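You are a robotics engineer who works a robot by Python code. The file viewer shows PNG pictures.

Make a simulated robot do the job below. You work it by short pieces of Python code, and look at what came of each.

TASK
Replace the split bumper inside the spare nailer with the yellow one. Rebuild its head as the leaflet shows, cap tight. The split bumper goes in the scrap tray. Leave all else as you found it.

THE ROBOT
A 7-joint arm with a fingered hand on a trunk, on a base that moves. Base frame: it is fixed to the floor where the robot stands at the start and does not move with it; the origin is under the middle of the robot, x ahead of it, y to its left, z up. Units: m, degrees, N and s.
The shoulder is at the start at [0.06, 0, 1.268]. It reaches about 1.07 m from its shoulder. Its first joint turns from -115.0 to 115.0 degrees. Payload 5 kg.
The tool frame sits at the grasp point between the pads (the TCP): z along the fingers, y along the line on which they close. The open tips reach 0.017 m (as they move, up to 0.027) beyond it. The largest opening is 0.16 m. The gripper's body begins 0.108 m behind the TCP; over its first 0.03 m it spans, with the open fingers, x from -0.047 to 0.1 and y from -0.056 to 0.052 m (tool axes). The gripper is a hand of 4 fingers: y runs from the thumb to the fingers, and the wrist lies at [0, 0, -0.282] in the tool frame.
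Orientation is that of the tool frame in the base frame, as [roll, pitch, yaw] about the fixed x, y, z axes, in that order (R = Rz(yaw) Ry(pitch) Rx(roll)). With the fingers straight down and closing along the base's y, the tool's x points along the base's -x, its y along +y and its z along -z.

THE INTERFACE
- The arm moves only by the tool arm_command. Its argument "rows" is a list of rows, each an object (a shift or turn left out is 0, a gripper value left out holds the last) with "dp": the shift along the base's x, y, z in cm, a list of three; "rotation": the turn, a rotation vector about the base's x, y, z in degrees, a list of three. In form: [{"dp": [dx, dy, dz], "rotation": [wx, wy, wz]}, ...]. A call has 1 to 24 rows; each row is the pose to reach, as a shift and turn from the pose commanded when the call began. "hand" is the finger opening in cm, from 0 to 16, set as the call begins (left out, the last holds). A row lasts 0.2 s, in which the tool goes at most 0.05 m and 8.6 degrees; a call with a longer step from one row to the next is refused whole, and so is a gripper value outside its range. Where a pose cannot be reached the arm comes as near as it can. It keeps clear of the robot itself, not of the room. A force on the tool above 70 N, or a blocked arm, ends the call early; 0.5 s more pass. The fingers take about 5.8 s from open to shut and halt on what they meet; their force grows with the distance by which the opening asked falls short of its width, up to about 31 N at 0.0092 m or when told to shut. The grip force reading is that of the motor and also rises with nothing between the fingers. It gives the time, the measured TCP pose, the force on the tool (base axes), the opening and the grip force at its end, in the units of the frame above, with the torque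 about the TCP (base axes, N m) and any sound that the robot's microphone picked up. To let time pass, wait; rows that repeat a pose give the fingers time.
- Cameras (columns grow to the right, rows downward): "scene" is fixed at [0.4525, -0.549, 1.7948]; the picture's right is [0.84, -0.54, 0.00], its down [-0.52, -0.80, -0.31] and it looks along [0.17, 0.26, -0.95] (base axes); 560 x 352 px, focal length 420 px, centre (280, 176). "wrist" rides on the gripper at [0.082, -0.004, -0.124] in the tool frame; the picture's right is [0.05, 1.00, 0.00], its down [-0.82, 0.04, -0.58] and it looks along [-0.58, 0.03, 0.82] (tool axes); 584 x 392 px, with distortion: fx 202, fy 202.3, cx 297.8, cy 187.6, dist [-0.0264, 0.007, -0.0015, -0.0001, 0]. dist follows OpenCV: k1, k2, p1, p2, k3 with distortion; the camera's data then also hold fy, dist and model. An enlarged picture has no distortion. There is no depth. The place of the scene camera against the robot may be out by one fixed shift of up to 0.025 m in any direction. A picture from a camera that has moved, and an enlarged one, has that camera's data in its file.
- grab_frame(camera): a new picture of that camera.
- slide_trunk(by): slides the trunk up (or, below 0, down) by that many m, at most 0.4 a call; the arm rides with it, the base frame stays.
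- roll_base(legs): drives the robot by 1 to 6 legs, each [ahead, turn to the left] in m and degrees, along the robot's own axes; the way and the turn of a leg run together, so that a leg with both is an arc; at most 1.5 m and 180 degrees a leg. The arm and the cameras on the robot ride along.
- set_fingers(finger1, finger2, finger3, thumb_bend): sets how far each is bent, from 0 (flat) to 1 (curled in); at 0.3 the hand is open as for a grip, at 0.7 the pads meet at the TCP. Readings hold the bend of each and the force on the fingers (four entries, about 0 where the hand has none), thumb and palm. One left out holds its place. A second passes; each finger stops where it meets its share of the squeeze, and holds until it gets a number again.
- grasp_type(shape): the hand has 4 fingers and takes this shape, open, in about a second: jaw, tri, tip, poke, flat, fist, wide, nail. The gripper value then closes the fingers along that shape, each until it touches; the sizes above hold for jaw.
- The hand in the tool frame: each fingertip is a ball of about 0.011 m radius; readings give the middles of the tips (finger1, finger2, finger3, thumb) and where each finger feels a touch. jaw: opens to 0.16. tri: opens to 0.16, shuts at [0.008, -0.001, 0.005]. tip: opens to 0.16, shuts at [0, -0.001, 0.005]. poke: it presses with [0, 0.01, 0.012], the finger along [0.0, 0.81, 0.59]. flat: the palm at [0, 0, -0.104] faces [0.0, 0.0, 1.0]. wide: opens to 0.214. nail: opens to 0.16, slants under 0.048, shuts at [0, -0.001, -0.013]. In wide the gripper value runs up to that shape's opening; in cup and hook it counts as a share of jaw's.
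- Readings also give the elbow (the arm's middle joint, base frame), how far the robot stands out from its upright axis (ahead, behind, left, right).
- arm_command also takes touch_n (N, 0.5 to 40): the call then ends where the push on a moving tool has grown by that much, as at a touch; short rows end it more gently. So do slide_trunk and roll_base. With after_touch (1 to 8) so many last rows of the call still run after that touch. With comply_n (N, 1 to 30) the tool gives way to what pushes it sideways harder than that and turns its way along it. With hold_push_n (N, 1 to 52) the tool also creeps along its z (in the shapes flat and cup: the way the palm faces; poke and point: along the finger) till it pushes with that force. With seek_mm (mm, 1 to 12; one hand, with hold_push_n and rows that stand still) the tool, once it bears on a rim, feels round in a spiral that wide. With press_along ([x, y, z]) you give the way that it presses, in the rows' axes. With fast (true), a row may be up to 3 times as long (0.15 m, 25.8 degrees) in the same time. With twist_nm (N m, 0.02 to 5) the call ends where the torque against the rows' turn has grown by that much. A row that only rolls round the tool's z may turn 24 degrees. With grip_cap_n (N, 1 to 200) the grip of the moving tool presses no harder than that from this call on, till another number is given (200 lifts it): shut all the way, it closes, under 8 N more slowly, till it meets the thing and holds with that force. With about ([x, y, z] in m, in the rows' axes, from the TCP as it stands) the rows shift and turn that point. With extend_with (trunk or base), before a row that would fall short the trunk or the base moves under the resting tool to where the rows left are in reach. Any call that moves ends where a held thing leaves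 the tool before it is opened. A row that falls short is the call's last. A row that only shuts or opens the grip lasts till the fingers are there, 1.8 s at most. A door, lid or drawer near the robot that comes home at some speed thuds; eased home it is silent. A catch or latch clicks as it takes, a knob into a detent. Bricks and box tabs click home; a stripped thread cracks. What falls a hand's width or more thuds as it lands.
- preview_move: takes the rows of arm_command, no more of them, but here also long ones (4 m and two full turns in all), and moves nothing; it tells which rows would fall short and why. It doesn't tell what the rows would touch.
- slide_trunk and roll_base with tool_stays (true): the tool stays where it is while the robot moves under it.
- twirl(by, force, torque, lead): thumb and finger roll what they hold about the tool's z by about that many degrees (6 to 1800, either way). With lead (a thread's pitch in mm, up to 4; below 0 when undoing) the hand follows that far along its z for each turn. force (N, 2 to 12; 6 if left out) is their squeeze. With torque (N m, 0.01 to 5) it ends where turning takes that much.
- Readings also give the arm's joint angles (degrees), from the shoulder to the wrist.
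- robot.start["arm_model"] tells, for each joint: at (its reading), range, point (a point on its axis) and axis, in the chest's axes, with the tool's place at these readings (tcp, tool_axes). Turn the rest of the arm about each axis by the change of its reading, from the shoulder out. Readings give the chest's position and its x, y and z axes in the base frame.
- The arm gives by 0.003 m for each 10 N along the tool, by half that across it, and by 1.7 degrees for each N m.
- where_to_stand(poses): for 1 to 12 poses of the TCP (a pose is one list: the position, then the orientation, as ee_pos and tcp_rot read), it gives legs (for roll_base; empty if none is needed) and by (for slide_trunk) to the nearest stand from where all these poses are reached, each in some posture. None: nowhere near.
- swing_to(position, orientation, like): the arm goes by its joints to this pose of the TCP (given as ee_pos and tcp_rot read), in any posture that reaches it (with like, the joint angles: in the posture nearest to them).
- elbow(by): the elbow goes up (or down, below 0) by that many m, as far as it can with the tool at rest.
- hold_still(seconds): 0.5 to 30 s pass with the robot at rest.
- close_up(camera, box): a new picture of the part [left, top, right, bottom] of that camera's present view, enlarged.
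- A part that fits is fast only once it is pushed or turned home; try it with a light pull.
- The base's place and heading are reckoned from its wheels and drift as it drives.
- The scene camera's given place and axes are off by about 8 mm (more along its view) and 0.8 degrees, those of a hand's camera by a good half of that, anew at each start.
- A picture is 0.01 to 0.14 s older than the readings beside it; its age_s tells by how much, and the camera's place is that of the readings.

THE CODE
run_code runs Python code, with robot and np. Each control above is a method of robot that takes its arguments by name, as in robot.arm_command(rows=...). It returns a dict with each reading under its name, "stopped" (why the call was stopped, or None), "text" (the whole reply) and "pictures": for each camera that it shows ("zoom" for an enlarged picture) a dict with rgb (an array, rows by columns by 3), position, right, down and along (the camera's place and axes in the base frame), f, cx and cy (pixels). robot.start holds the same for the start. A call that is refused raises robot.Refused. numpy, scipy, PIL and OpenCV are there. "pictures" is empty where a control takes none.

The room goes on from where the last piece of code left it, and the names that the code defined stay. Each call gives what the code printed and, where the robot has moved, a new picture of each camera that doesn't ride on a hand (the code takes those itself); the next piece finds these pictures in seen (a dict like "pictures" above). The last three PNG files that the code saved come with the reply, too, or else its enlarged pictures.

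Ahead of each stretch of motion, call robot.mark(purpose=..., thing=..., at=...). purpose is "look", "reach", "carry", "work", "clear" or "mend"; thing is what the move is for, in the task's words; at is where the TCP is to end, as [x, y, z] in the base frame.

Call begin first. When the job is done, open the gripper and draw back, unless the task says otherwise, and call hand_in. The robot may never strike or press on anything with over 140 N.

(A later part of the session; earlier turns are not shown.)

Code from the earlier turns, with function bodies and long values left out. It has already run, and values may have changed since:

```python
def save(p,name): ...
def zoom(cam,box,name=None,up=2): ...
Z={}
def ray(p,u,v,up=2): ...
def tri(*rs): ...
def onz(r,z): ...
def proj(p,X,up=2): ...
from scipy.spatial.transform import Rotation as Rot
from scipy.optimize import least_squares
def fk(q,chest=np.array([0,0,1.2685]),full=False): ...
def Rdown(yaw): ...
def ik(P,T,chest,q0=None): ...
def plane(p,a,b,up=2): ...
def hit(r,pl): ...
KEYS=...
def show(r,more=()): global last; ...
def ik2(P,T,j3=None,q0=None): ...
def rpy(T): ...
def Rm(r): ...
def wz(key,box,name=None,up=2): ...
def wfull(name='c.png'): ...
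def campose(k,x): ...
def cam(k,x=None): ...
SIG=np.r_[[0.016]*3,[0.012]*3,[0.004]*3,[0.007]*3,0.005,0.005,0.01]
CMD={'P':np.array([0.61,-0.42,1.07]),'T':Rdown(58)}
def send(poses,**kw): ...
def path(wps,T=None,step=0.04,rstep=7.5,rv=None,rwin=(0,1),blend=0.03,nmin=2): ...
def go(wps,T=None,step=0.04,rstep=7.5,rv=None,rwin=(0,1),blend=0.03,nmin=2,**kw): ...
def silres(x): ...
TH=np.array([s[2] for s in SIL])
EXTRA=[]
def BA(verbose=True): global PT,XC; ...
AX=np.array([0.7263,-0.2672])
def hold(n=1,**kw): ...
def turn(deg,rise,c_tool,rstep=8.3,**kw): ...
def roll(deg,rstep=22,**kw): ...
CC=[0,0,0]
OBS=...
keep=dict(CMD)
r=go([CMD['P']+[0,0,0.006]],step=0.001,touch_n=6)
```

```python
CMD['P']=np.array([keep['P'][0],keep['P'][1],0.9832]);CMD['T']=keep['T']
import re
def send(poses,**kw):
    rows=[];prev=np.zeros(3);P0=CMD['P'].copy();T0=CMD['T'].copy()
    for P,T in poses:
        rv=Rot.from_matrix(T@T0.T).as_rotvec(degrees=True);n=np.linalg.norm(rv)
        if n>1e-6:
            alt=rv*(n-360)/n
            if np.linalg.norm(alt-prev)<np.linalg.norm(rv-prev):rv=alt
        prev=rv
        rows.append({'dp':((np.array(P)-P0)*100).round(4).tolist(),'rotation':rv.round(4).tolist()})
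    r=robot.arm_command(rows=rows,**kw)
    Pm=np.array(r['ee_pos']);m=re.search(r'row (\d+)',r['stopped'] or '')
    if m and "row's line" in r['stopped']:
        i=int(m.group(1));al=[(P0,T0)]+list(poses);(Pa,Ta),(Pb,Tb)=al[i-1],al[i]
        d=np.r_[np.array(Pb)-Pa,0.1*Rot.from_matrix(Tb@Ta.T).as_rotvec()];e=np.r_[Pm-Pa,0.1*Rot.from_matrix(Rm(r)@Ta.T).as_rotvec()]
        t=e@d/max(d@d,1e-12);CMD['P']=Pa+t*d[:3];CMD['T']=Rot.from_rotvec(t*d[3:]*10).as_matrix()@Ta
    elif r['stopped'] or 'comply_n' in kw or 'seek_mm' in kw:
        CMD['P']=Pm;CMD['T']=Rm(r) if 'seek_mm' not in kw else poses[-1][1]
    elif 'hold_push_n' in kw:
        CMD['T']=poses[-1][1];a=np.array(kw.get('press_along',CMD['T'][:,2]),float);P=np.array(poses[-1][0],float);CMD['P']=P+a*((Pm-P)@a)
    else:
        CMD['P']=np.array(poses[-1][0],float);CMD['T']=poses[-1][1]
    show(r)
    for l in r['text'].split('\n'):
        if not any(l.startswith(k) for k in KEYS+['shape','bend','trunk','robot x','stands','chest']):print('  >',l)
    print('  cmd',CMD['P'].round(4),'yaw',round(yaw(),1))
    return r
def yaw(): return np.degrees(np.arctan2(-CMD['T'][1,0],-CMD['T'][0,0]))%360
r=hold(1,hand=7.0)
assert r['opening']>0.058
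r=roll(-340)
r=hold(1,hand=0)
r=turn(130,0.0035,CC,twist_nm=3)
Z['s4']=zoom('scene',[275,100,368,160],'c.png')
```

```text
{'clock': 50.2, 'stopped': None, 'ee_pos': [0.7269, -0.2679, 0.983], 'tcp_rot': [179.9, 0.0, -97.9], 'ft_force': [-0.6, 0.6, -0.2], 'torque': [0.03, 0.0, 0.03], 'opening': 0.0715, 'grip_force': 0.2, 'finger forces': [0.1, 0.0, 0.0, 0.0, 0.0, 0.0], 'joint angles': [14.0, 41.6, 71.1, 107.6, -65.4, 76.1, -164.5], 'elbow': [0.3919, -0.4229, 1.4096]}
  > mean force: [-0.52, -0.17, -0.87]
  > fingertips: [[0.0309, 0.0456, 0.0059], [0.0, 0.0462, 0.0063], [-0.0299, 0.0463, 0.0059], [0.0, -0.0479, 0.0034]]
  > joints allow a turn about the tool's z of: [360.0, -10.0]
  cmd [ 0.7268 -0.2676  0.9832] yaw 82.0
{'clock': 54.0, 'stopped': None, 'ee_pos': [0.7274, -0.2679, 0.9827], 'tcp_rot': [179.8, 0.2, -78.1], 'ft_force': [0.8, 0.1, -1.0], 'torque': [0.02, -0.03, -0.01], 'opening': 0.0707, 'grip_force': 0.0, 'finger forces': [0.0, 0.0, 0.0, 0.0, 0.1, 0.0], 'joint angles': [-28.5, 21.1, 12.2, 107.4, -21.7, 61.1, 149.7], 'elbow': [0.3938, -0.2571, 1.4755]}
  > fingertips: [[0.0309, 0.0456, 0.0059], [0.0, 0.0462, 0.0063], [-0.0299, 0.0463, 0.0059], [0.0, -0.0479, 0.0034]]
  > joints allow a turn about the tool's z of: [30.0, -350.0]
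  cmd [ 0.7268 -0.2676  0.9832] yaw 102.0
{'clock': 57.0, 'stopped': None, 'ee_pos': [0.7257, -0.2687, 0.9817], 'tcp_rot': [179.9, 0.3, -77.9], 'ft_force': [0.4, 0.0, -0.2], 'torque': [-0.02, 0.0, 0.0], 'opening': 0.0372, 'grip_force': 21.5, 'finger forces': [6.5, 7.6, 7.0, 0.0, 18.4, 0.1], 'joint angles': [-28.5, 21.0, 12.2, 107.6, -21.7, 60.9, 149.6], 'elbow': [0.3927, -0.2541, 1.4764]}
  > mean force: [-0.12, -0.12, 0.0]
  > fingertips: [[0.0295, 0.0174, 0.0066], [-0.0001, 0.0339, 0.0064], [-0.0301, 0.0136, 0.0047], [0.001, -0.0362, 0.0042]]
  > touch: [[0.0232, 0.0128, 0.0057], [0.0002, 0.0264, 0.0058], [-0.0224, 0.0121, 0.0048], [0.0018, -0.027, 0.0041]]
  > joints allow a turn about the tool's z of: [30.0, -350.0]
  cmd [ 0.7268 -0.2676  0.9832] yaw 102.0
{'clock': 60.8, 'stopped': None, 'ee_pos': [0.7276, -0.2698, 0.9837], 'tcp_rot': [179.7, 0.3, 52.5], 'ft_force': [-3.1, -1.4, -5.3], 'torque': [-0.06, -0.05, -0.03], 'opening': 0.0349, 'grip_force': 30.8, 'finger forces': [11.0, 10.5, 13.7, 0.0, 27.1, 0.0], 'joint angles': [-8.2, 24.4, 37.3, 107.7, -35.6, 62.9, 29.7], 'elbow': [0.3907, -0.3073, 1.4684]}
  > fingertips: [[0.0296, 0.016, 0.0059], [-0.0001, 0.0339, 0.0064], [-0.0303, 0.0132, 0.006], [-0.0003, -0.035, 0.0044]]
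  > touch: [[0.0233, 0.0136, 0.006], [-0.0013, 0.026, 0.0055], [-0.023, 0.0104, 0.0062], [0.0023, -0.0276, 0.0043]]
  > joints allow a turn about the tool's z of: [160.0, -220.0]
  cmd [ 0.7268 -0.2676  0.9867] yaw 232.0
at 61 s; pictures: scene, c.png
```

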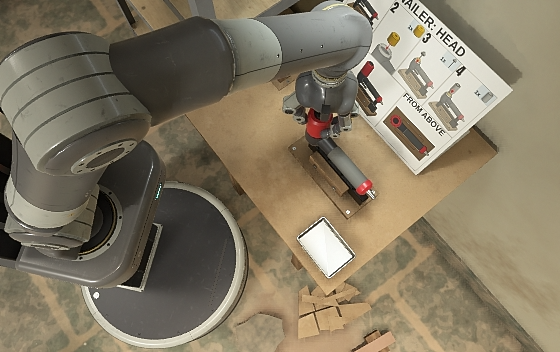

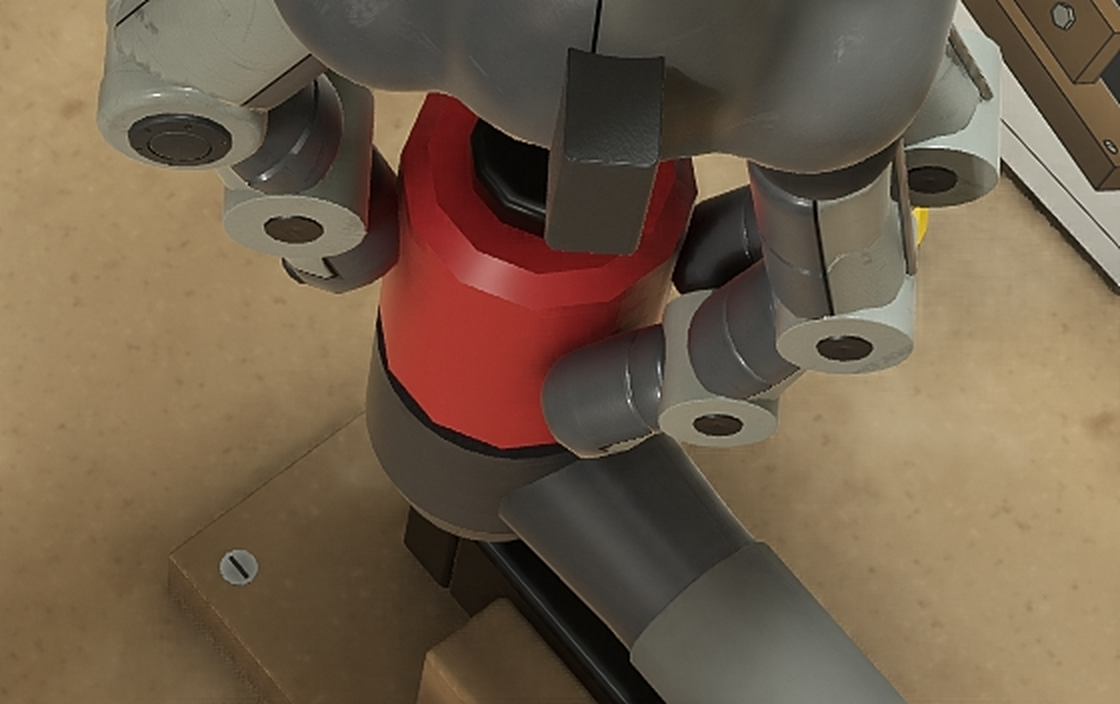

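```python
r=turn(150,0.0015,CC,twist_nm=3)
Z['s4']=zoom('scene',[275,100,368,160],'c.png');wz('t',[225,90,365,240],'b.png');
```

```text
{'clock': 65.2, 'stopped': None, 'ee_pos': [0.7286, -0.267, 0.9851], 'tcp_rot': [179.6, 0.2, -157.8], 'ft_force': [2.0, 0.8, -5.7], 'torque': [0.13, -0.03, -0.04], 'opening': 0.0345, 'grip_force': 30.9, 'finger forces': [11.7, 11.0, 14.4, 0.0, 25.8, 0.0], 'joint angles': [10.4, 35.6, 63.7, 107.5, -56.0, 71.0, -108.6], 'elbow': [0.3869, -0.3898, 1.4295]}
  > fingertips: [[0.0296, 0.016, 0.0059], [-0.0001, 0.0339, 0.0064], [-0.0303, 0.0132, 0.006], [-0.0003, -0.035, 0.0044]]
  > touch: [[0.0232, 0.0133, 0.0061], [-0.0013, 0.0254, 0.0067], [-0.0227, 0.0115, 0.0054], [0.0014, -0.0274, 0.0038]]
  > joints allow a turn about the tool's z of: [310.0, -70.0]
  cmd [ 0.7268 -0.2676  0.9882] yaw 22.0
at 65 s; pictures: scene, c.png, b.png
```

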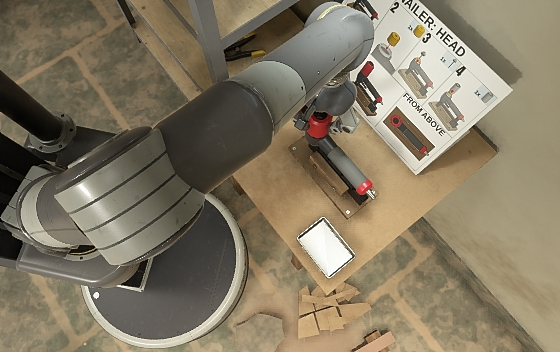

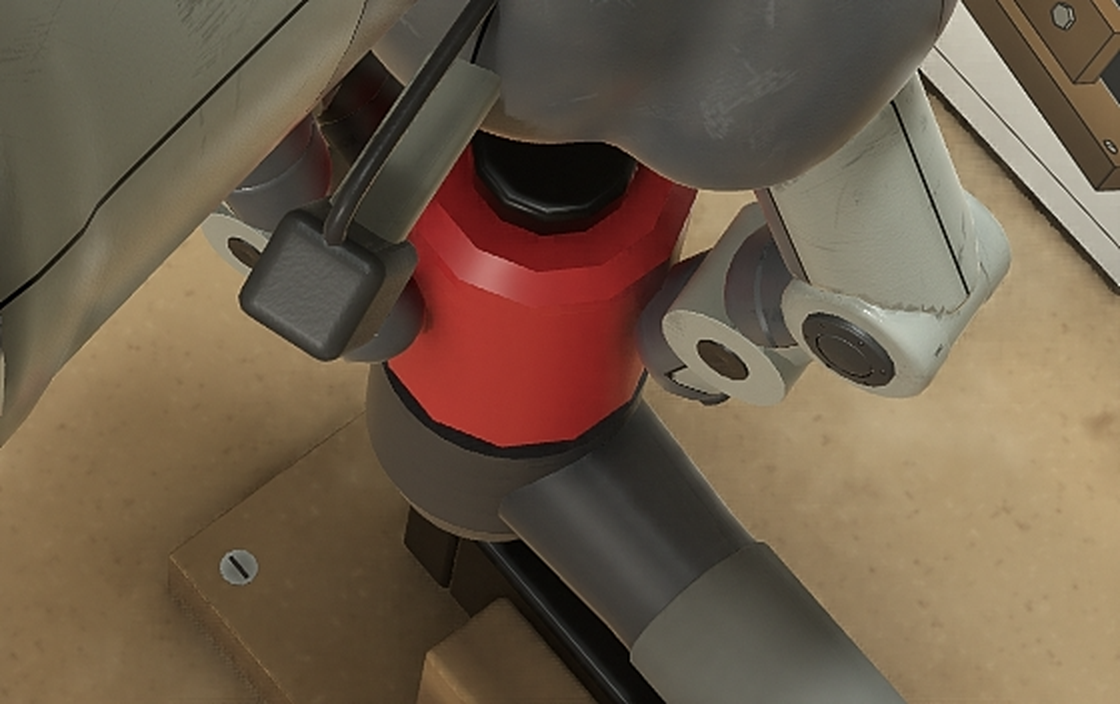

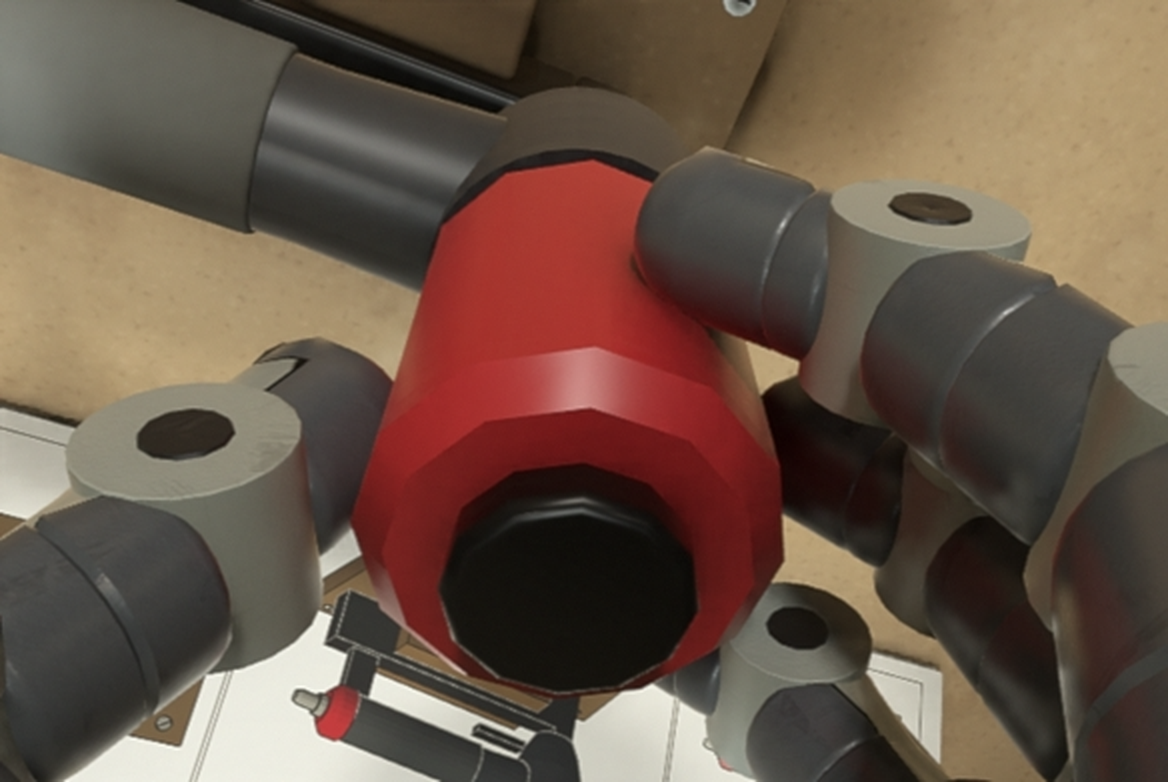

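```python
TOT=974
r=turn(60,0.0008,CC,twist_nm=3);TOT+=60
def held(r): return r['ft_force'][2]<-3.5 or CMD['P'][2]-r['ee_pos'][2]>0.0027
if held(r):
    r=hold(1,hand=7.0);assert r['opening']>0.058
    r=roll(-340)
    r=hold(1,hand=0)
    r=turn(130,0.0037,CC,twist_nm=3);TOT+=130
print(TOT,held(r))
Z['s4']=zoom('scene',[275,100,368,160],'c.png');wz('t',[225,90,365,240],'b.png');
```

```text
{'clock': 67.3, 'stopped': None, 'ee_pos': [0.7268, -0.2678, 0.9856], 'tcp_rot': [179.8, 0.2, -97.9], 'ft_force': [0.2, 3.6, -7.2], 'torque': [0.07, 0.1, -0.04], 'opening': 0.0344, 'grip_force': 31.2, 'finger forces': [11.6, 10.9, 14.5, 0.1, 26.1, 0.0], 'joint angles': [14.1, 41.3, 71.1, 107.4, -64.7, 76.1, -165.1], 'elbow': [0.3899, -0.4208, 1.4077]}
  > fingertips: [[0.0296, 0.016, 0.0059], [-0.0001, 0.0339, 0.0064], [-0.0303, 0.0132, 0.006], [-0.0003, -0.035, 0.0044]]
  > touch: [[0.0233, 0.0137, 0.0066], [-0.001, 0.0259, 0.0059], [-0.0232, 0.0103, 0.0065], [0.0019, -0.0269, 0.0045]]
  > joints allow a turn about the tool's z of: [360.0, -10.0]
  cmd [ 0.7268 -0.2676  0.989 ] yaw 82.0
{'clock': 69.7, 'stopped': None, 'ee_pos': [0.7269, -0.2677, 0.9851], 'tcp_rot': [179.6, 0.4, -97.8], 'ft_force': [0.5, 0.2, -0.5], 'torque': [-0.01, 0.0, 0.03], 'opening': 0.0714, 'grip_force': 0.1, 'finger forces': [0.1, 0.0, 0.1, 0.0, 0.0, 0.0], 'joint angles': [13.8, 41.4, 70.8, 107.2, -64.7, 76.3, -165.3], 'elbow': [0.3915, -0.4211, 1.4057]}
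  > mean force: [-0.48, 0.45, 0.15]
  > fingertips: [[0.0302, 0.0457, 0.0056], [-0.0001, 0.0457, 0.0075], [-0.0304, 0.0464, 0.0064], [-0.0003, -0.0479, 0.0041]]
  > joints allow a turn about the tool's z of: [360.0, -10.0]
  cmd [ 0.7268 -0.2676  0.989 ] yaw 82.0
{'clock': 73.4, 'stopped': None, 'ee_pos': [0.728, -0.2675, 0.9896], 'tcp_rot': [-179.9, 0.1, -78.2], 'ft_force': [0.3, -0.2, -0.1], 'torque': [0.0, -0.01, -0.01], 'opening': 0.0707, 'grip_force': 0.1, 'finger forces': [0.0, 0.0, 0.1, 0.1, 0.1, 0.0], 'joint angles': [-28.8, 20.3, 11.7, 107.4, -21.5, 61.7, 149.3], 'elbow': [0.3918, -0.2492, 1.4766]}
  > fingertips: [[0.0302, 0.0457, 0.0056], [-0.0001, 0.0457, 0.0075], [-0.0304, 0.0464, 0.0064], [-0.0003, -0.0479, 0.0041]]
  > joints allow a turn about the tool's z of: [30.0, -350.0]
  cmd [ 0.7268 -0.2676  0.989 ] yaw 102.0
{'clock': 77.1, 'stopped': None, 'ee_pos': [0.7272, -0.2664, 0.9889], 'tcp_rot': [-180.0, 0.3, -78.0], 'ft_force': [0.6, 1.4, 0.2], 'torque': [0.01, 0.05, -0.04], 'opening': 0.0352, 'grip_force': 26.5, 'finger forces': [6.6, 7.0, 8.9, 0.1, 21.3, 0.1], 'joint angles': [-28.8, 20.4, 11.8, 107.4, -21.5, 61.7, 149.1], 'elbow': [0.3881, -0.2539, 1.478]}
  > mean force: [-0.37, 0.2, 0.11]
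  > fingertips: [[0.0303, 0.0168, 0.0056], [-0.0003, 0.0344, 0.006], [-0.0296, 0.0114, 0.006], [-0.0004, -0.0355, 0.004]]
  > touch: [[0.0244, 0.0117, 0.0063], [0.0011, 0.0249, 0.0055], [-0.0226, 0.0082, 0.0057], [-0.0014, -0.026, 0.0044]]
  > joints allow a turn about the tool's z of: [30.0, -350.0]
  cmd [ 0.7268 -0.2676  0.989 ] yaw 102.0
{'clock': 81.0, 'stopped': None, 'ee_pos': [0.7271, -0.2689, 0.9931], 'tcp_rot': [179.8, -0.1, 52.2], 'ft_force': [0.4, -0.8, -1.5], 'torque': [-0.02, -0.01, 0.0], 'opening': 0.0347, 'grip_force': 22.0, 'finger forces': [9.4, 8.7, 9.4, 0.0, 23.8, 0.0], 'joint angles': [-8.7, 23.4, 36.3, 107.4, -34.1, 63.8, 28.3], 'elbow': [0.3826, -0.3003, 1.4715]}
  > fingertips: [[0.0303, 0.0168, 0.0056], [-0.0003, 0.0344, 0.006], [-0.0296, 0.0114, 0.006], [0.0005, -0.0346, 0.0027]]
  > touch: [[0.0242, 0.0129, 0.0069], [0.0011, 0.0259, 0.0062], [-0.0227, 0.0082, 0.0061], [-0.0011, -0.0263, 0.0032]]
  > joints allow a turn about the tool's z of: [160.0, -220.0]
  cmd [ 0.7268 -0.2676  0.9927] yaw 232.0
1164 False
at 81 s; pictures: scene, c.png, b.png
```

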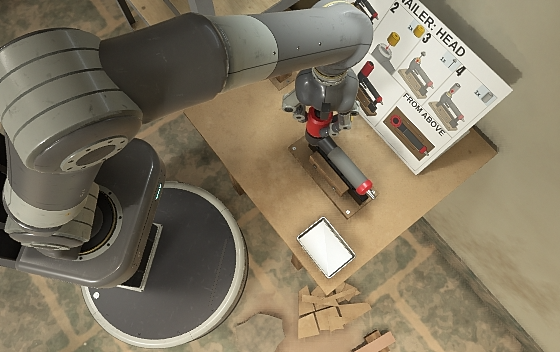

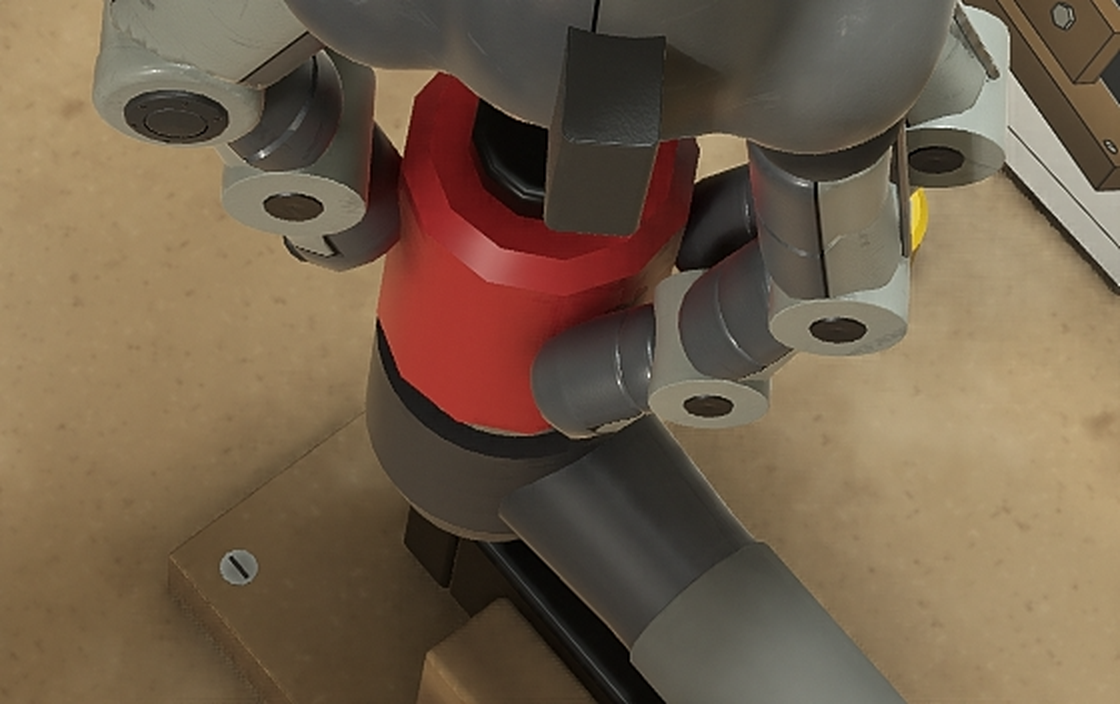

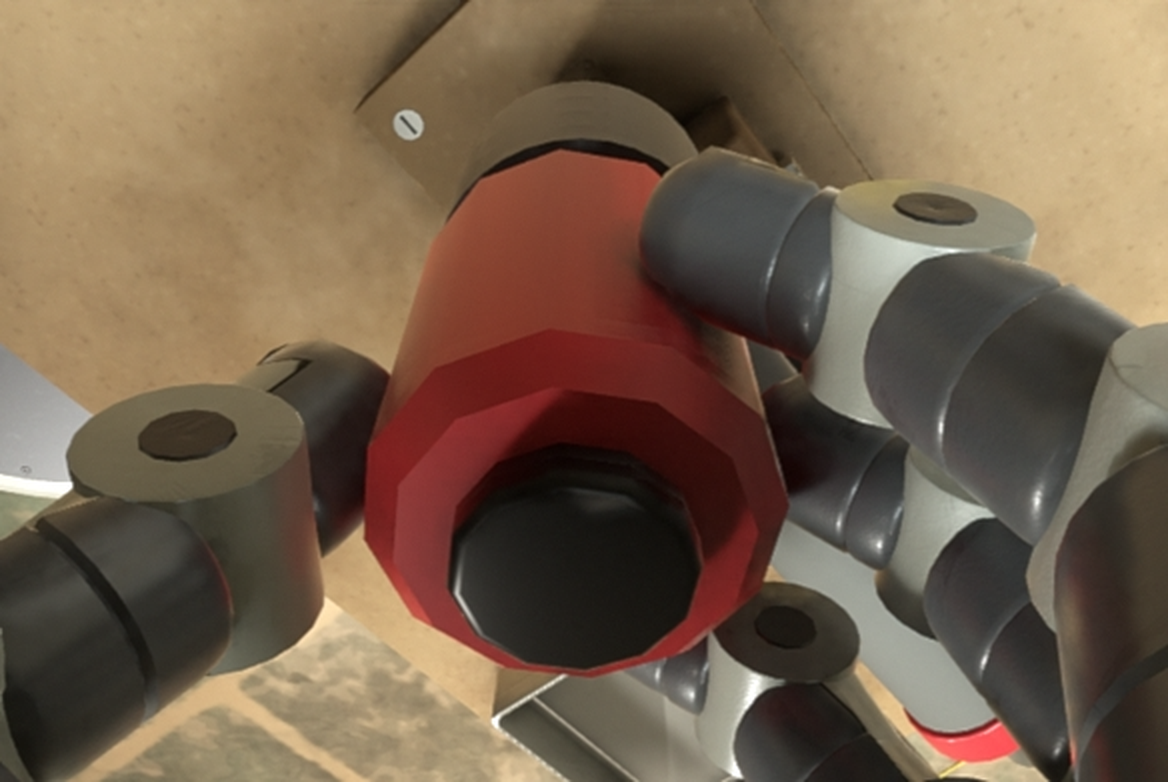

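```python
CAPXY=np.array([0.625,-0.135])
robot.mark(purpose='carry',thing='cap of the nailer',at=[*CAPXY,0.846])
CAPOFF=dict(CMD)
r=go([CMD['P']+[0,0,0.072]],step=0.006,touch_n=8)
Z['s4']=zoom('scene',[275,90,378,160],'c.png');wz('t',[225,90,365,240],'b.png');
```

```text
{'clock': 84.4, 'stopped': None, 'ee_pos': [0.7274, -0.2672, 1.0658], 'tcp_rot': [179.8, -0.1, 51.8], 'ft_force': [-0.1, 0.1, -0.6], 'torque': [0.01, -0.01, 0.0], 'opening': 0.034, 'grip_force': 30.6, 'finger forces': [12.8, 9.1, 12.1, 0.0, 25.6, 0.1], 'joint angles': [-7.6, 18.1, 37.4, 102.3, -33.1, 74.9, 21.1], 'elbow': [0.356, -0.2844, 1.4871]}
  > fingertips: [[0.0303, 0.0168, 0.0056], [-0.0001, 0.0332, 0.006], [-0.0301, 0.0098, 0.0056], [0.0005, -0.0346, 0.0027]]
  > touch: [[0.0243, 0.0135, 0.006], [0.0004, 0.0262, 0.0065], [-0.0233, 0.0066, 0.0054], [-0.001, -0.0266, 0.0043]]
  > joints allow a turn about the tool's z of: [160.0, -210.0]
  cmd [ 0.7268 -0.2676  1.0647] yaw 232.0
at 84 s; pictures: scene, c.png, b.png
```

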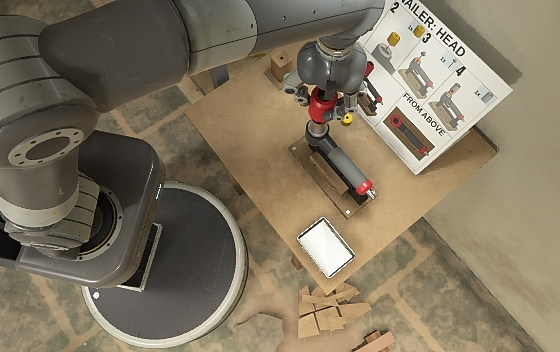

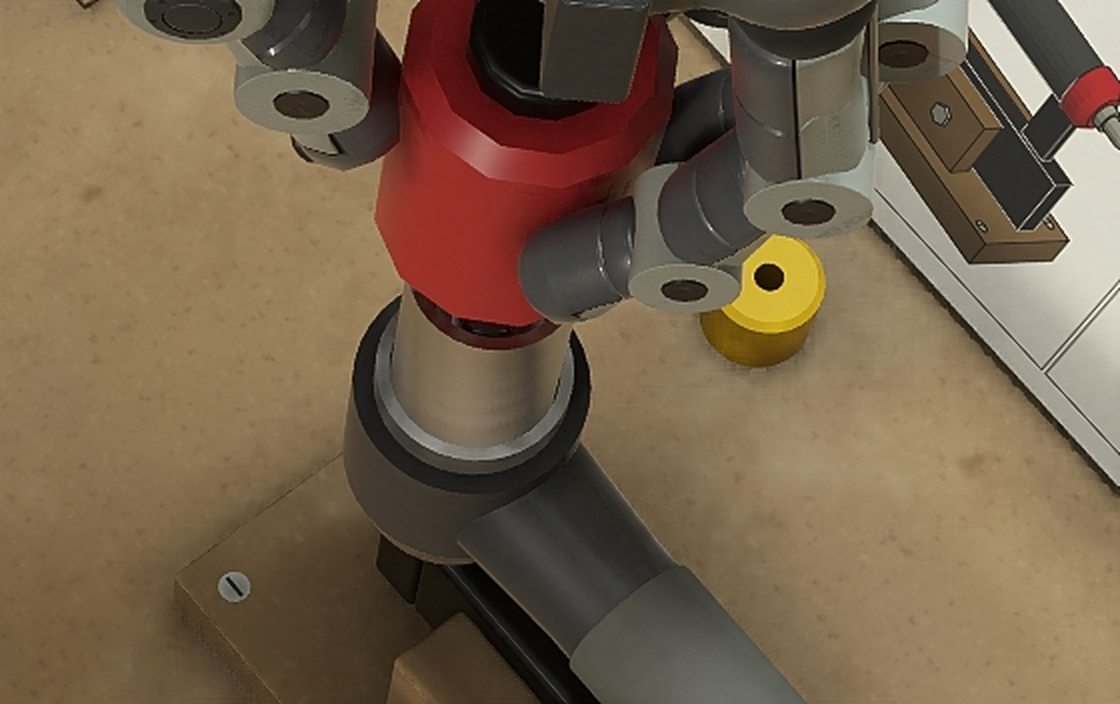

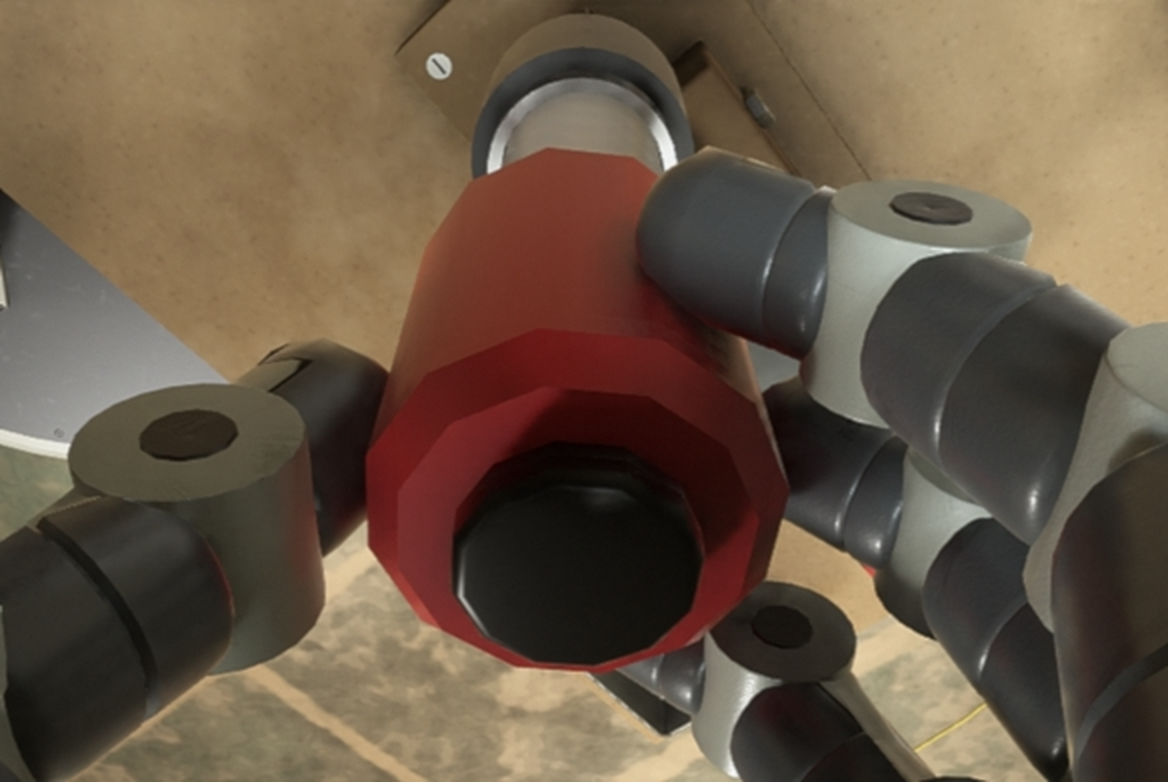

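```python
r=go([[*CAPXY,1.065],[*CAPXY,0.858]],step=0.035,blend=0.07)
r=go([[*CAPXY,0.838]],step=0.002,touch_n=4)
wz('t',[225,90,365,240],'b.png');
```

```text
{'clock': 87.3, 'stopped': None, 'ee_pos': [0.6232, -0.1364, 0.857], 'tcp_rot': [-179.8, -0.1, 51.8], 'ft_force': [0.5, 0.6, -1.0], 'torque': [0.02, 0.02, -0.01], 'opening': 0.0343, 'grip_force': 30.8, 'finger forces': [12.7, 10.1, 11.8, 0.0, 26.6, 0.1], 'joint angles': [-25.7, 27.3, 33.5, 128.8, -38.1, 36.4, 65.0], 'elbow': [0.4254, -0.2613, 1.4548]}
  > fingertips: [[0.0303, 0.0168, 0.0056], [-0.0001, 0.0332, 0.006], [-0.0301, 0.0098, 0.0056], [0.0005, -0.0346, 0.0027]]
  > touch: [[0.0242, 0.0119, 0.0059], [0.0007, 0.0252, 0.0048], [-0.0227, 0.0061, 0.0055], [-0.0007, -0.026, 0.0047]]
  > joints allow a turn about the tool's z of: [180.0, -260.0]
  cmd [ 0.625 -0.135  0.858] yaw 232.0
{'clock': 89.5, 'stopped': "stopped in row 8: the force on the tool changed by as much as was asked; the commanded pose now lies on the row's line, as far along as the tool got", 'ee_pos': [0.6235, -0.1362, 0.846], 'tcp_rot': [-179.9, 0.0, 51.8], 'ft_force': [-0.6, -0.2, 0.9], 'torque': [-0.07, -0.05, -0.02], 'opening': 0.0343, 'grip_force': 31.8, 'finger forces': [12.5, 10.7, 12.5, 0.0, 27.8, 0.0], 'joint angles': [-27.1, 28.6, 32.0, 128.7, -39.2, 34.9, 66.8], 'elbow': [0.433, -0.2577, 1.4515]}
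  > fingertips: [[0.0303, 0.0168, 0.0056], [0.0004, 0.0327, 0.0047], [-0.0301, 0.0098, 0.0056], [0.0005, -0.0346, 0.0027]]
  > touch: [[0.0251, 0.0118, 0.006], [0.0, 0.0248, 0.0052], [-0.0232, 0.007, 0.0055], [-0.001, -0.0255, 0.0038]]
  > joints allow a turn about the tool's z of: [180.0, -260.0]
  cmd [ 0.625 -0.135  0.846] yaw 232.0
at 89 s; pictures: scene, b.png
```

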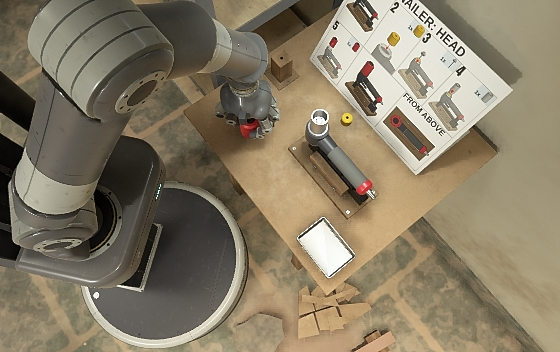

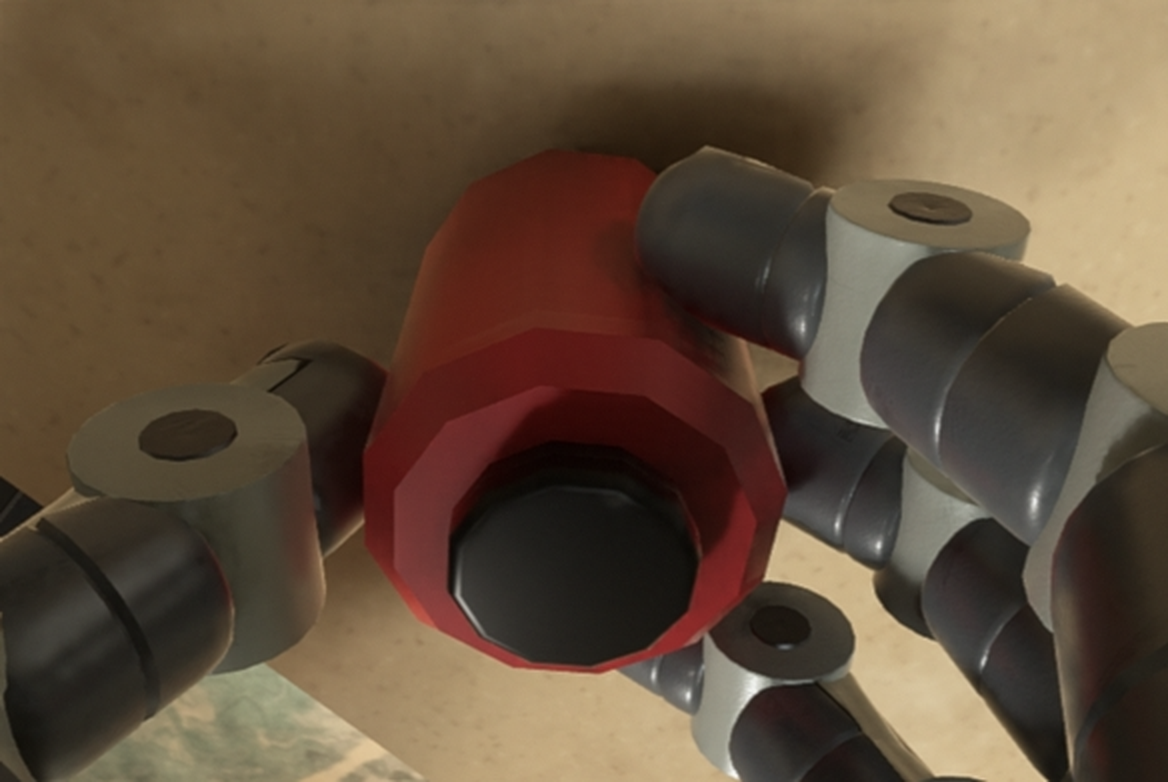

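```python
robot.mark(purpose='clear',thing='cap of the nailer',at=[*CAPXY,0.92])
r=hold(1,hand=7.0)
BA()
Z['s5']=zoom('scene',[272,98,365,157],'c.png');wz('capdown',[225,90,365,240],'b.png');
```

```text
{'clock': 90.9, 'stopped': None, 'ee_pos': [0.6236, -0.1361, 0.8457], 'tcp_rot': [-179.8, -0.1, 51.8], 'ft_force': [0.8, -0.6, -0.6], 'torque': [-0.03, 0.01, -0.02], 'opening': 0.0713, 'grip_force': 0.0, 'finger forces': [0.1, 0.0, 0.0, 0.0, 0.0, 0.0], 'joint angles': [-27.0, 28.6, 32.1, 128.7, -39.2, 34.9, 66.7], 'elbow': [0.433, -0.2577, 1.4515]}
  > mean force: [-0.37, -0.16, 0.41]
  > fingertips: [[0.0295, 0.0454, 0.006], [-0.0001, 0.0452, 0.0075], [-0.0304, 0.0449, 0.0062], [0.0006, -0.0491, 0.0041]]
  > joints allow a turn about the tool's z of: [180.0, -260.0]
  cmd [ 0.625 -0.135  0.846] yaw 232.0
cam [-0.0135 -0.      0.0076 -0.01   -0.0011  0.0063 -0.0017  0.0042  0.0035  0.0035 -0.0105 -0.0094 -0.0027 -0.0022  0.0081 -0.0007 -0.0005] 
sd [0.0017 0.0013 0.0014 0.0012 0.0017 0.0011 0.0002 0.0004 0.0006 0.0011 0.0006 0.0009 0.0016 0.0033 0.0048 0.0003 0.0003] rms 0.87
bc [ 0.6739 -0.2323  0.8151] [0.0002 0.0002 0.0008]
cap [ 0.7267 -0.267   1.0077] [0.0003 0.0004 0.0008]
cv+x [ 0.753  -0.2654  0.9982] [0.0004 0.0007 0.0016]
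cv+y [ 0.7243 -0.2403  0.997 ] [0.0003 0.0005 0.0011]
cv-x [ 0.6999 -0.2703  0.9972] [0.0003 0.0004 0.001 ]
hole [ 0.7772 -0.0394  0.8779] [0.0003 0.0006 0.0009]
sc1 [ 0.759  -0.0617  0.8782] [0.0003 0.0006 0.0009]
sc2 [ 0.7989 -0.0577  0.8778] [0.0003 0.0006 0.0008]
sc3 [ 0.7551 -0.0227  0.8789] [0.0003 0.0007 0.0009]
sc4 [ 0.7951 -0.0179  0.8782] [0.0004 0.0007 0.0009]
scrB [ 0.7646 -0.2365  0.8145] [0.0002 0.0003 0.0012]
scrL [ 0.6846 -0.2432  0.8164] [0.0002 0.0002 0.0008]
scrR [ 0.7031 -0.45    0.8176] [0.0003 0.0003 0.0008]
sp1 [ 0.7458 -0.0783  0.8015] [0.0004 0.0007 0.0013]
sp2 [ 0.7399 -0.0078  0.8002] [0.0004 0.0009 0.0013]
sscr [ 0.78   -0.0679  0.8018] [0.0003 0.0006 0.0011]
tr1 [ 0.6442 -0.4295  0.8274] [0.0004 0.0004 0.0015]
yel [ 0.8437 -0.2482  0.8238] [0.0003 0.0002 0.0009]
worst [(('v5a', 'yel'), 5.4), (('s_stand', 'sp1'), 2.3), (('v4a', 'bc'), 2.3), (('v6a', 'sc1'), -2.1)]
at 91 s; pictures: scene, c.png, b.png
```

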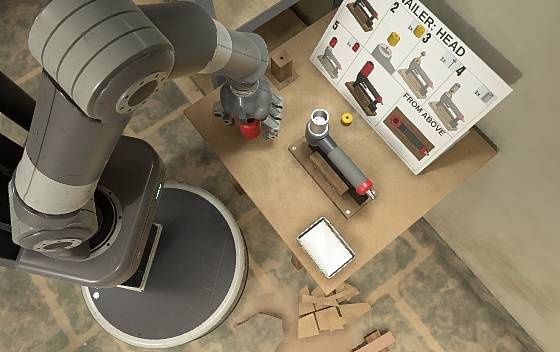

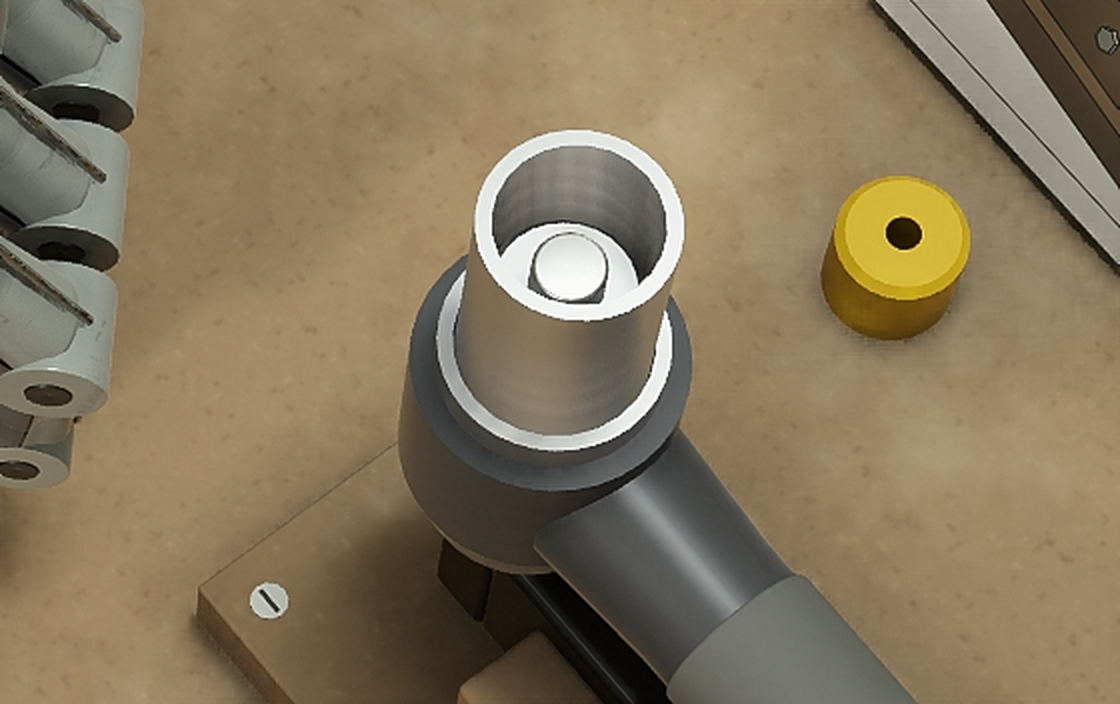

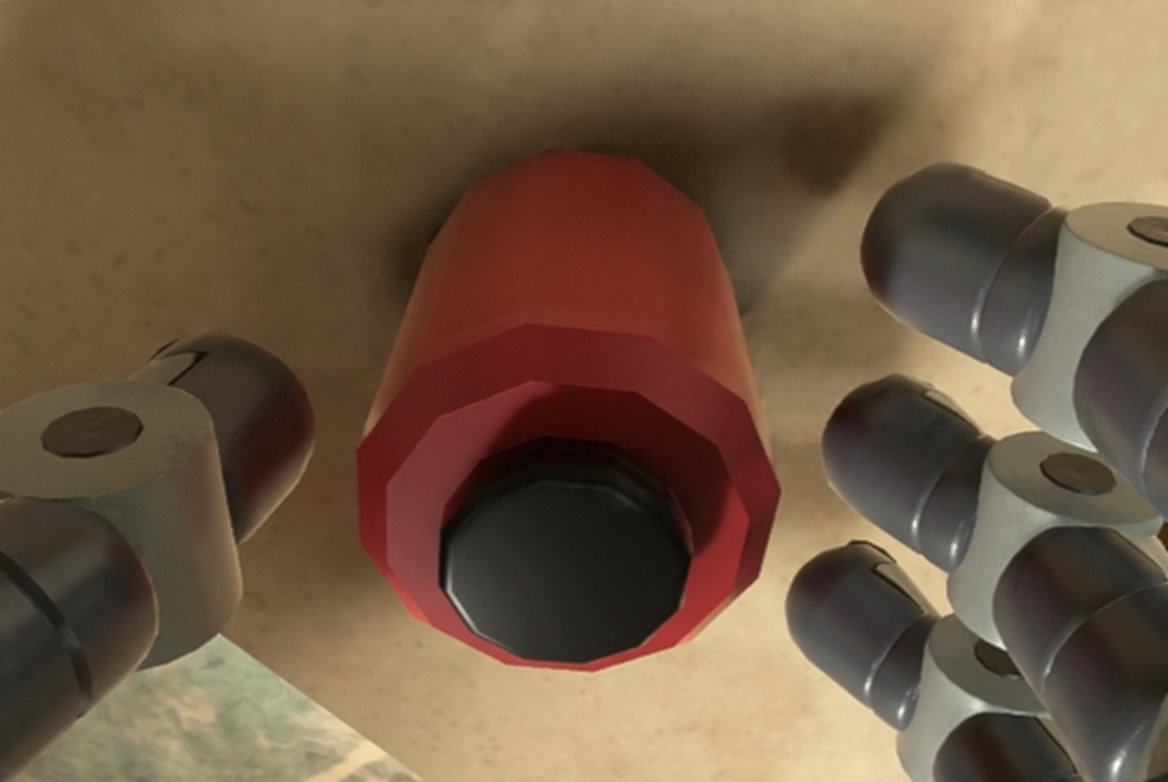

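```python
def BA(verbose=True):
    global XC,PT,VN
    names=sorted({o[1] for o in OBS if sum(1 for b in OBS if b[1]==o[1])>1})
    X0=np.array([tri(*[ray(Z[k],u,v) for k,n,u,v in OBS if n==m])[0] for m in names])
    ob=[o for o in OBS if o[1] in names]
    vid=lambda k:tuple(Z[k]['P'])
    views=sorted({vid(o[0]) for o in ob if 'P' in Z[o[0]]});nv=len(views);a=17+6*nv
    def f(x):
        N=x[17:a].reshape(-1,6);X=x[a:].reshape(-1,3);res=[];cs={}
        for k in {o[0] for o in ob}:
            p=cam(k,x)
            if 'P' in p:
                n=N[views.index(vid(k))];R=Rot.from_rotvec(n[3:]).as_matrix()
                p['position']=p['P']+n[:3]+R@(p['position']-p['P'])
                for w in('right','down','along'):p[w]=R@p[w]
            cs[k]=p
        for k,n,u,v in ob:
            res+=list((proj(cs[k],X[names.index(n)])-[u,v])/(0.9 if n in('hole','yel','scrL','scrR','scrB','sscr') else 2.0))
        D=dict(zip(names,X))
        return np.r_[res,(silres(x)-np.where(TH,0.013+x[16],0.011+x[15]))/0.0009,x[15:17]/0.0005,[e(x,D) for e in EXTRA],x[:15]/SIG,(N/np.r_[[0.0005]*3,[0.002]*3]).ravel()]
    s=least_squares(f,np.r_[np.zeros(a),X0.ravel()],x_scale=0.001,loss='soft_l1',f_scale=2)
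    XC=s.x[:17];PT=dict(zip(names,s.x[a:].reshape(-1,3)));VN=dict(zip(views,s.x[17:a].reshape(-1,6)))
    sd=np.sqrt(np.diag(np.linalg.inv(s.jac.T@s.jac)));m=2*len(ob)
    if verbose:
        print('cam',XC.round(4),'\nsd',sd[:17].round(4),'rms',np.sqrt(np.mean(s.fun[:m]**2)).round(2))
        for i,n in enumerate(names):print(n,PT[n].round(4),sd[a+3*i:a+3+3*i].round(4))
        print((s.x[17:a].reshape(-1,6)*1000).round(1))
        print('worst',[(ob[i//2][:2],round(float(s.fun[i]),1)) for i in np.argsort(-abs(s.fun[:m]))[:4]])
EXTRA=[lambda x,D:(D['scrL'][2]-D['scrR'][2])/0.0002,lambda x,D:(D['scrL'][2]-D['scrB'][2])/0.0002]
OBS+=[('s5','yel',904,233),('s5','scrL',269,600.5)]
BA()
def onaxis(p,u,v,hw=0,ax=None):
    ax=AX if ax is None else ax
    o,d=ray(p,u,v);t=((ax-o[:2])@d[:2])/(d[:2]@d[:2]);X=o+t*d
    return X.round(4),round(float(hw/2/p['f']*((X-o)@p['along'])),4)
AX=np.array([0.7268,-0.2678])
p=cam('s5')
for n,a in dict(sleeve=(580,225,105),sl_in=(580,225,87),neck=(555,343,118),body=(551,363,141),knob=(570,266,37),piston=(565,290,76)).items():print(n,onaxis(p,*a))
print('yel',onaxis(p,904,237,67,PT['yel'][:2]),onaxis(p,888,280,66,PT['yel'][:2]),onaxis(p,904,233,18,PT['yel'][:2]))
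```

```text
cam [-0.0086  0.0033  0.0034 -0.0104  0.0039  0.0004 -0.0027  0.0035  0.0047  0.     -0.0085 -0.0046 -0.0007 -0.      0.0091  0.     -0.0004] 
sd [0.0023 0.0024 0.0028 0.0022 0.0022 0.0031 0.0006 0.0005 0.0009 0.0016 0.0017 0.0031 0.0025 0.0033 0.0047 0.0003 0.0004] rms 0.38
bc [ 0.6743 -0.2325  0.8152] [0.0004 0.0004 0.0013]
cap [ 0.7273 -0.2677  1.0075] [0.0004 0.0006 0.0011]
cv+x [ 0.7535 -0.2661  0.998 ] [0.0006 0.0011 0.0022]
cv+y [ 0.7249 -0.2413  0.997 ] [0.0005 0.0009 0.0015]
cv-x [ 0.7007 -0.2707  0.9973] [0.0004 0.0007 0.0014]
hole [ 0.7779 -0.0426  0.8791] [0.0008 0.001  0.0012]
sc1 [ 0.7598 -0.0642  0.8791] [0.0008 0.001  0.0013]
sc2 [ 0.7992 -0.0608  0.8791] [0.0009 0.001  0.0013]
sc3 [ 0.7562 -0.0255  0.88  ] [0.0009 0.0013 0.0014]
sc4 [ 0.7958 -0.0212  0.8793] [0.001  0.0012 0.0014]
scrB [ 0.7647 -0.2367  0.8167] [0.0004 0.0004 0.0011]
scrL [ 0.6849 -0.2434  0.8167] [0.0003 0.0004 0.0011]
scrR [ 0.7025 -0.4492  0.8167] [0.0006 0.0006 0.0011]
sp1 [ 0.7462 -0.0808  0.8034] [0.0008 0.0011 0.0019]
sp2 [ 0.7406 -0.011   0.8022] [0.001  0.0016 0.002 ]
sscr [ 0.7803 -0.0706  0.8037] [0.0008 0.0009 0.0015]
tr1 [ 0.644  -0.4284  0.8271] [0.0008 0.0007 0.0021]
yel [ 0.8435 -0.2491  0.8231] [0.0006 0.0005 0.0013]
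[[-0.  -0.  -0.  -0.6  0.3  0.4]
 [-0.1  0.5  0.3  1.2 -1.1  0.5]
 [ 0.1  0.   0.2  0.2 -0.3  0.1]
 [ 0.2  1.1 -0.1  0.3 -0.5  0.3]
 [ 0.  -0.4 -0.9  0.2  0.  -2.1]
 [-0.5 -0.2 -0.1 -0.4  1.2  0.3]
 [ 0.2 -1.   0.4  0.9  0.2  1.4]]
worst [(('v1b', 'scrL'), 1.4), (('v5a', 'yel'), 1.4), (('s_stand', 'sc1'), -1.1), (('s_stand', 'sp1'), 1.1)]
sleeve (array([ 0.7271, -0.2681,  0.9925]), 0.0185)
sl_in (array([ 0.7271, -0.2681,  0.9925]), 0.0154)
neck (array([ 0.7272, -0.2682,  0.9422]), 0.022)
body (array([ 0.7272, -0.2682,  0.9332]), 0.0265)
knob (array([ 0.727 , -0.268 ,  0.9755]), 0.0067)
piston (array([ 0.727 , -0.268 ,  0.9654]), 0.0138)
yel (array([ 0.8437, -0.2493,  0.8217]), 0.0143) (array([ 0.8436, -0.2492,  0.8   ]), 0.0144) (array([ 0.8435, -0.2491,  0.8234]), 0.0038)
at 91 s; pictures: none, as the robot has not moved
```

```python
AX=np.array([0.7270,-0.2679])
robot.mark(purpose='reach',thing='sleeve (cylinder) of the nailer head',at=[*AX,0.984])
r=go([[*CAPXY,0.99],[0.70,-0.235,1.04],[*AX,1.025]],Rdown(0),step=0.03,rstep=8.3,rwin=(0.14,1),blend=0.06,hand=6.5)
wz('v7a',[190,70,370,200],'b.png');p=wfull('c.png')
```

```text
{'clock': 95.4, 'stopped': None, 'ee_pos': [0.7267, -0.2661, 1.0264], 'tcp_rot': [-179.9, 0.0, 179.9], 'ft_force': [0.3, 0.8, -0.4], 'torque': [-0.05, -0.01, 0.03], 'opening': 0.0648, 'grip_force': 0.0, 'finger forces': [0.0, 0.0, 0.0, 0.0, 0.1, 0.0], 'joint angles': [9.1, 29.4, 61.2, 105.1, -49.7, 74.1, -92.9], 'elbow': [0.3726, -0.3616, 1.4578]}
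  > fingertips: [[0.0305, 0.0435, 0.0063], [0.0009, 0.043, 0.0065], [-0.0304, 0.0415, 0.0063], [-0.0002, -0.0461, 0.004]]
  > joints allow a turn about the tool's z of: [280.0, -90.0]
  cmd [ 0.727  -0.2679  1.025 ] yaw 0.0
at 95 s; pictures: scene, b.png, c.png
```

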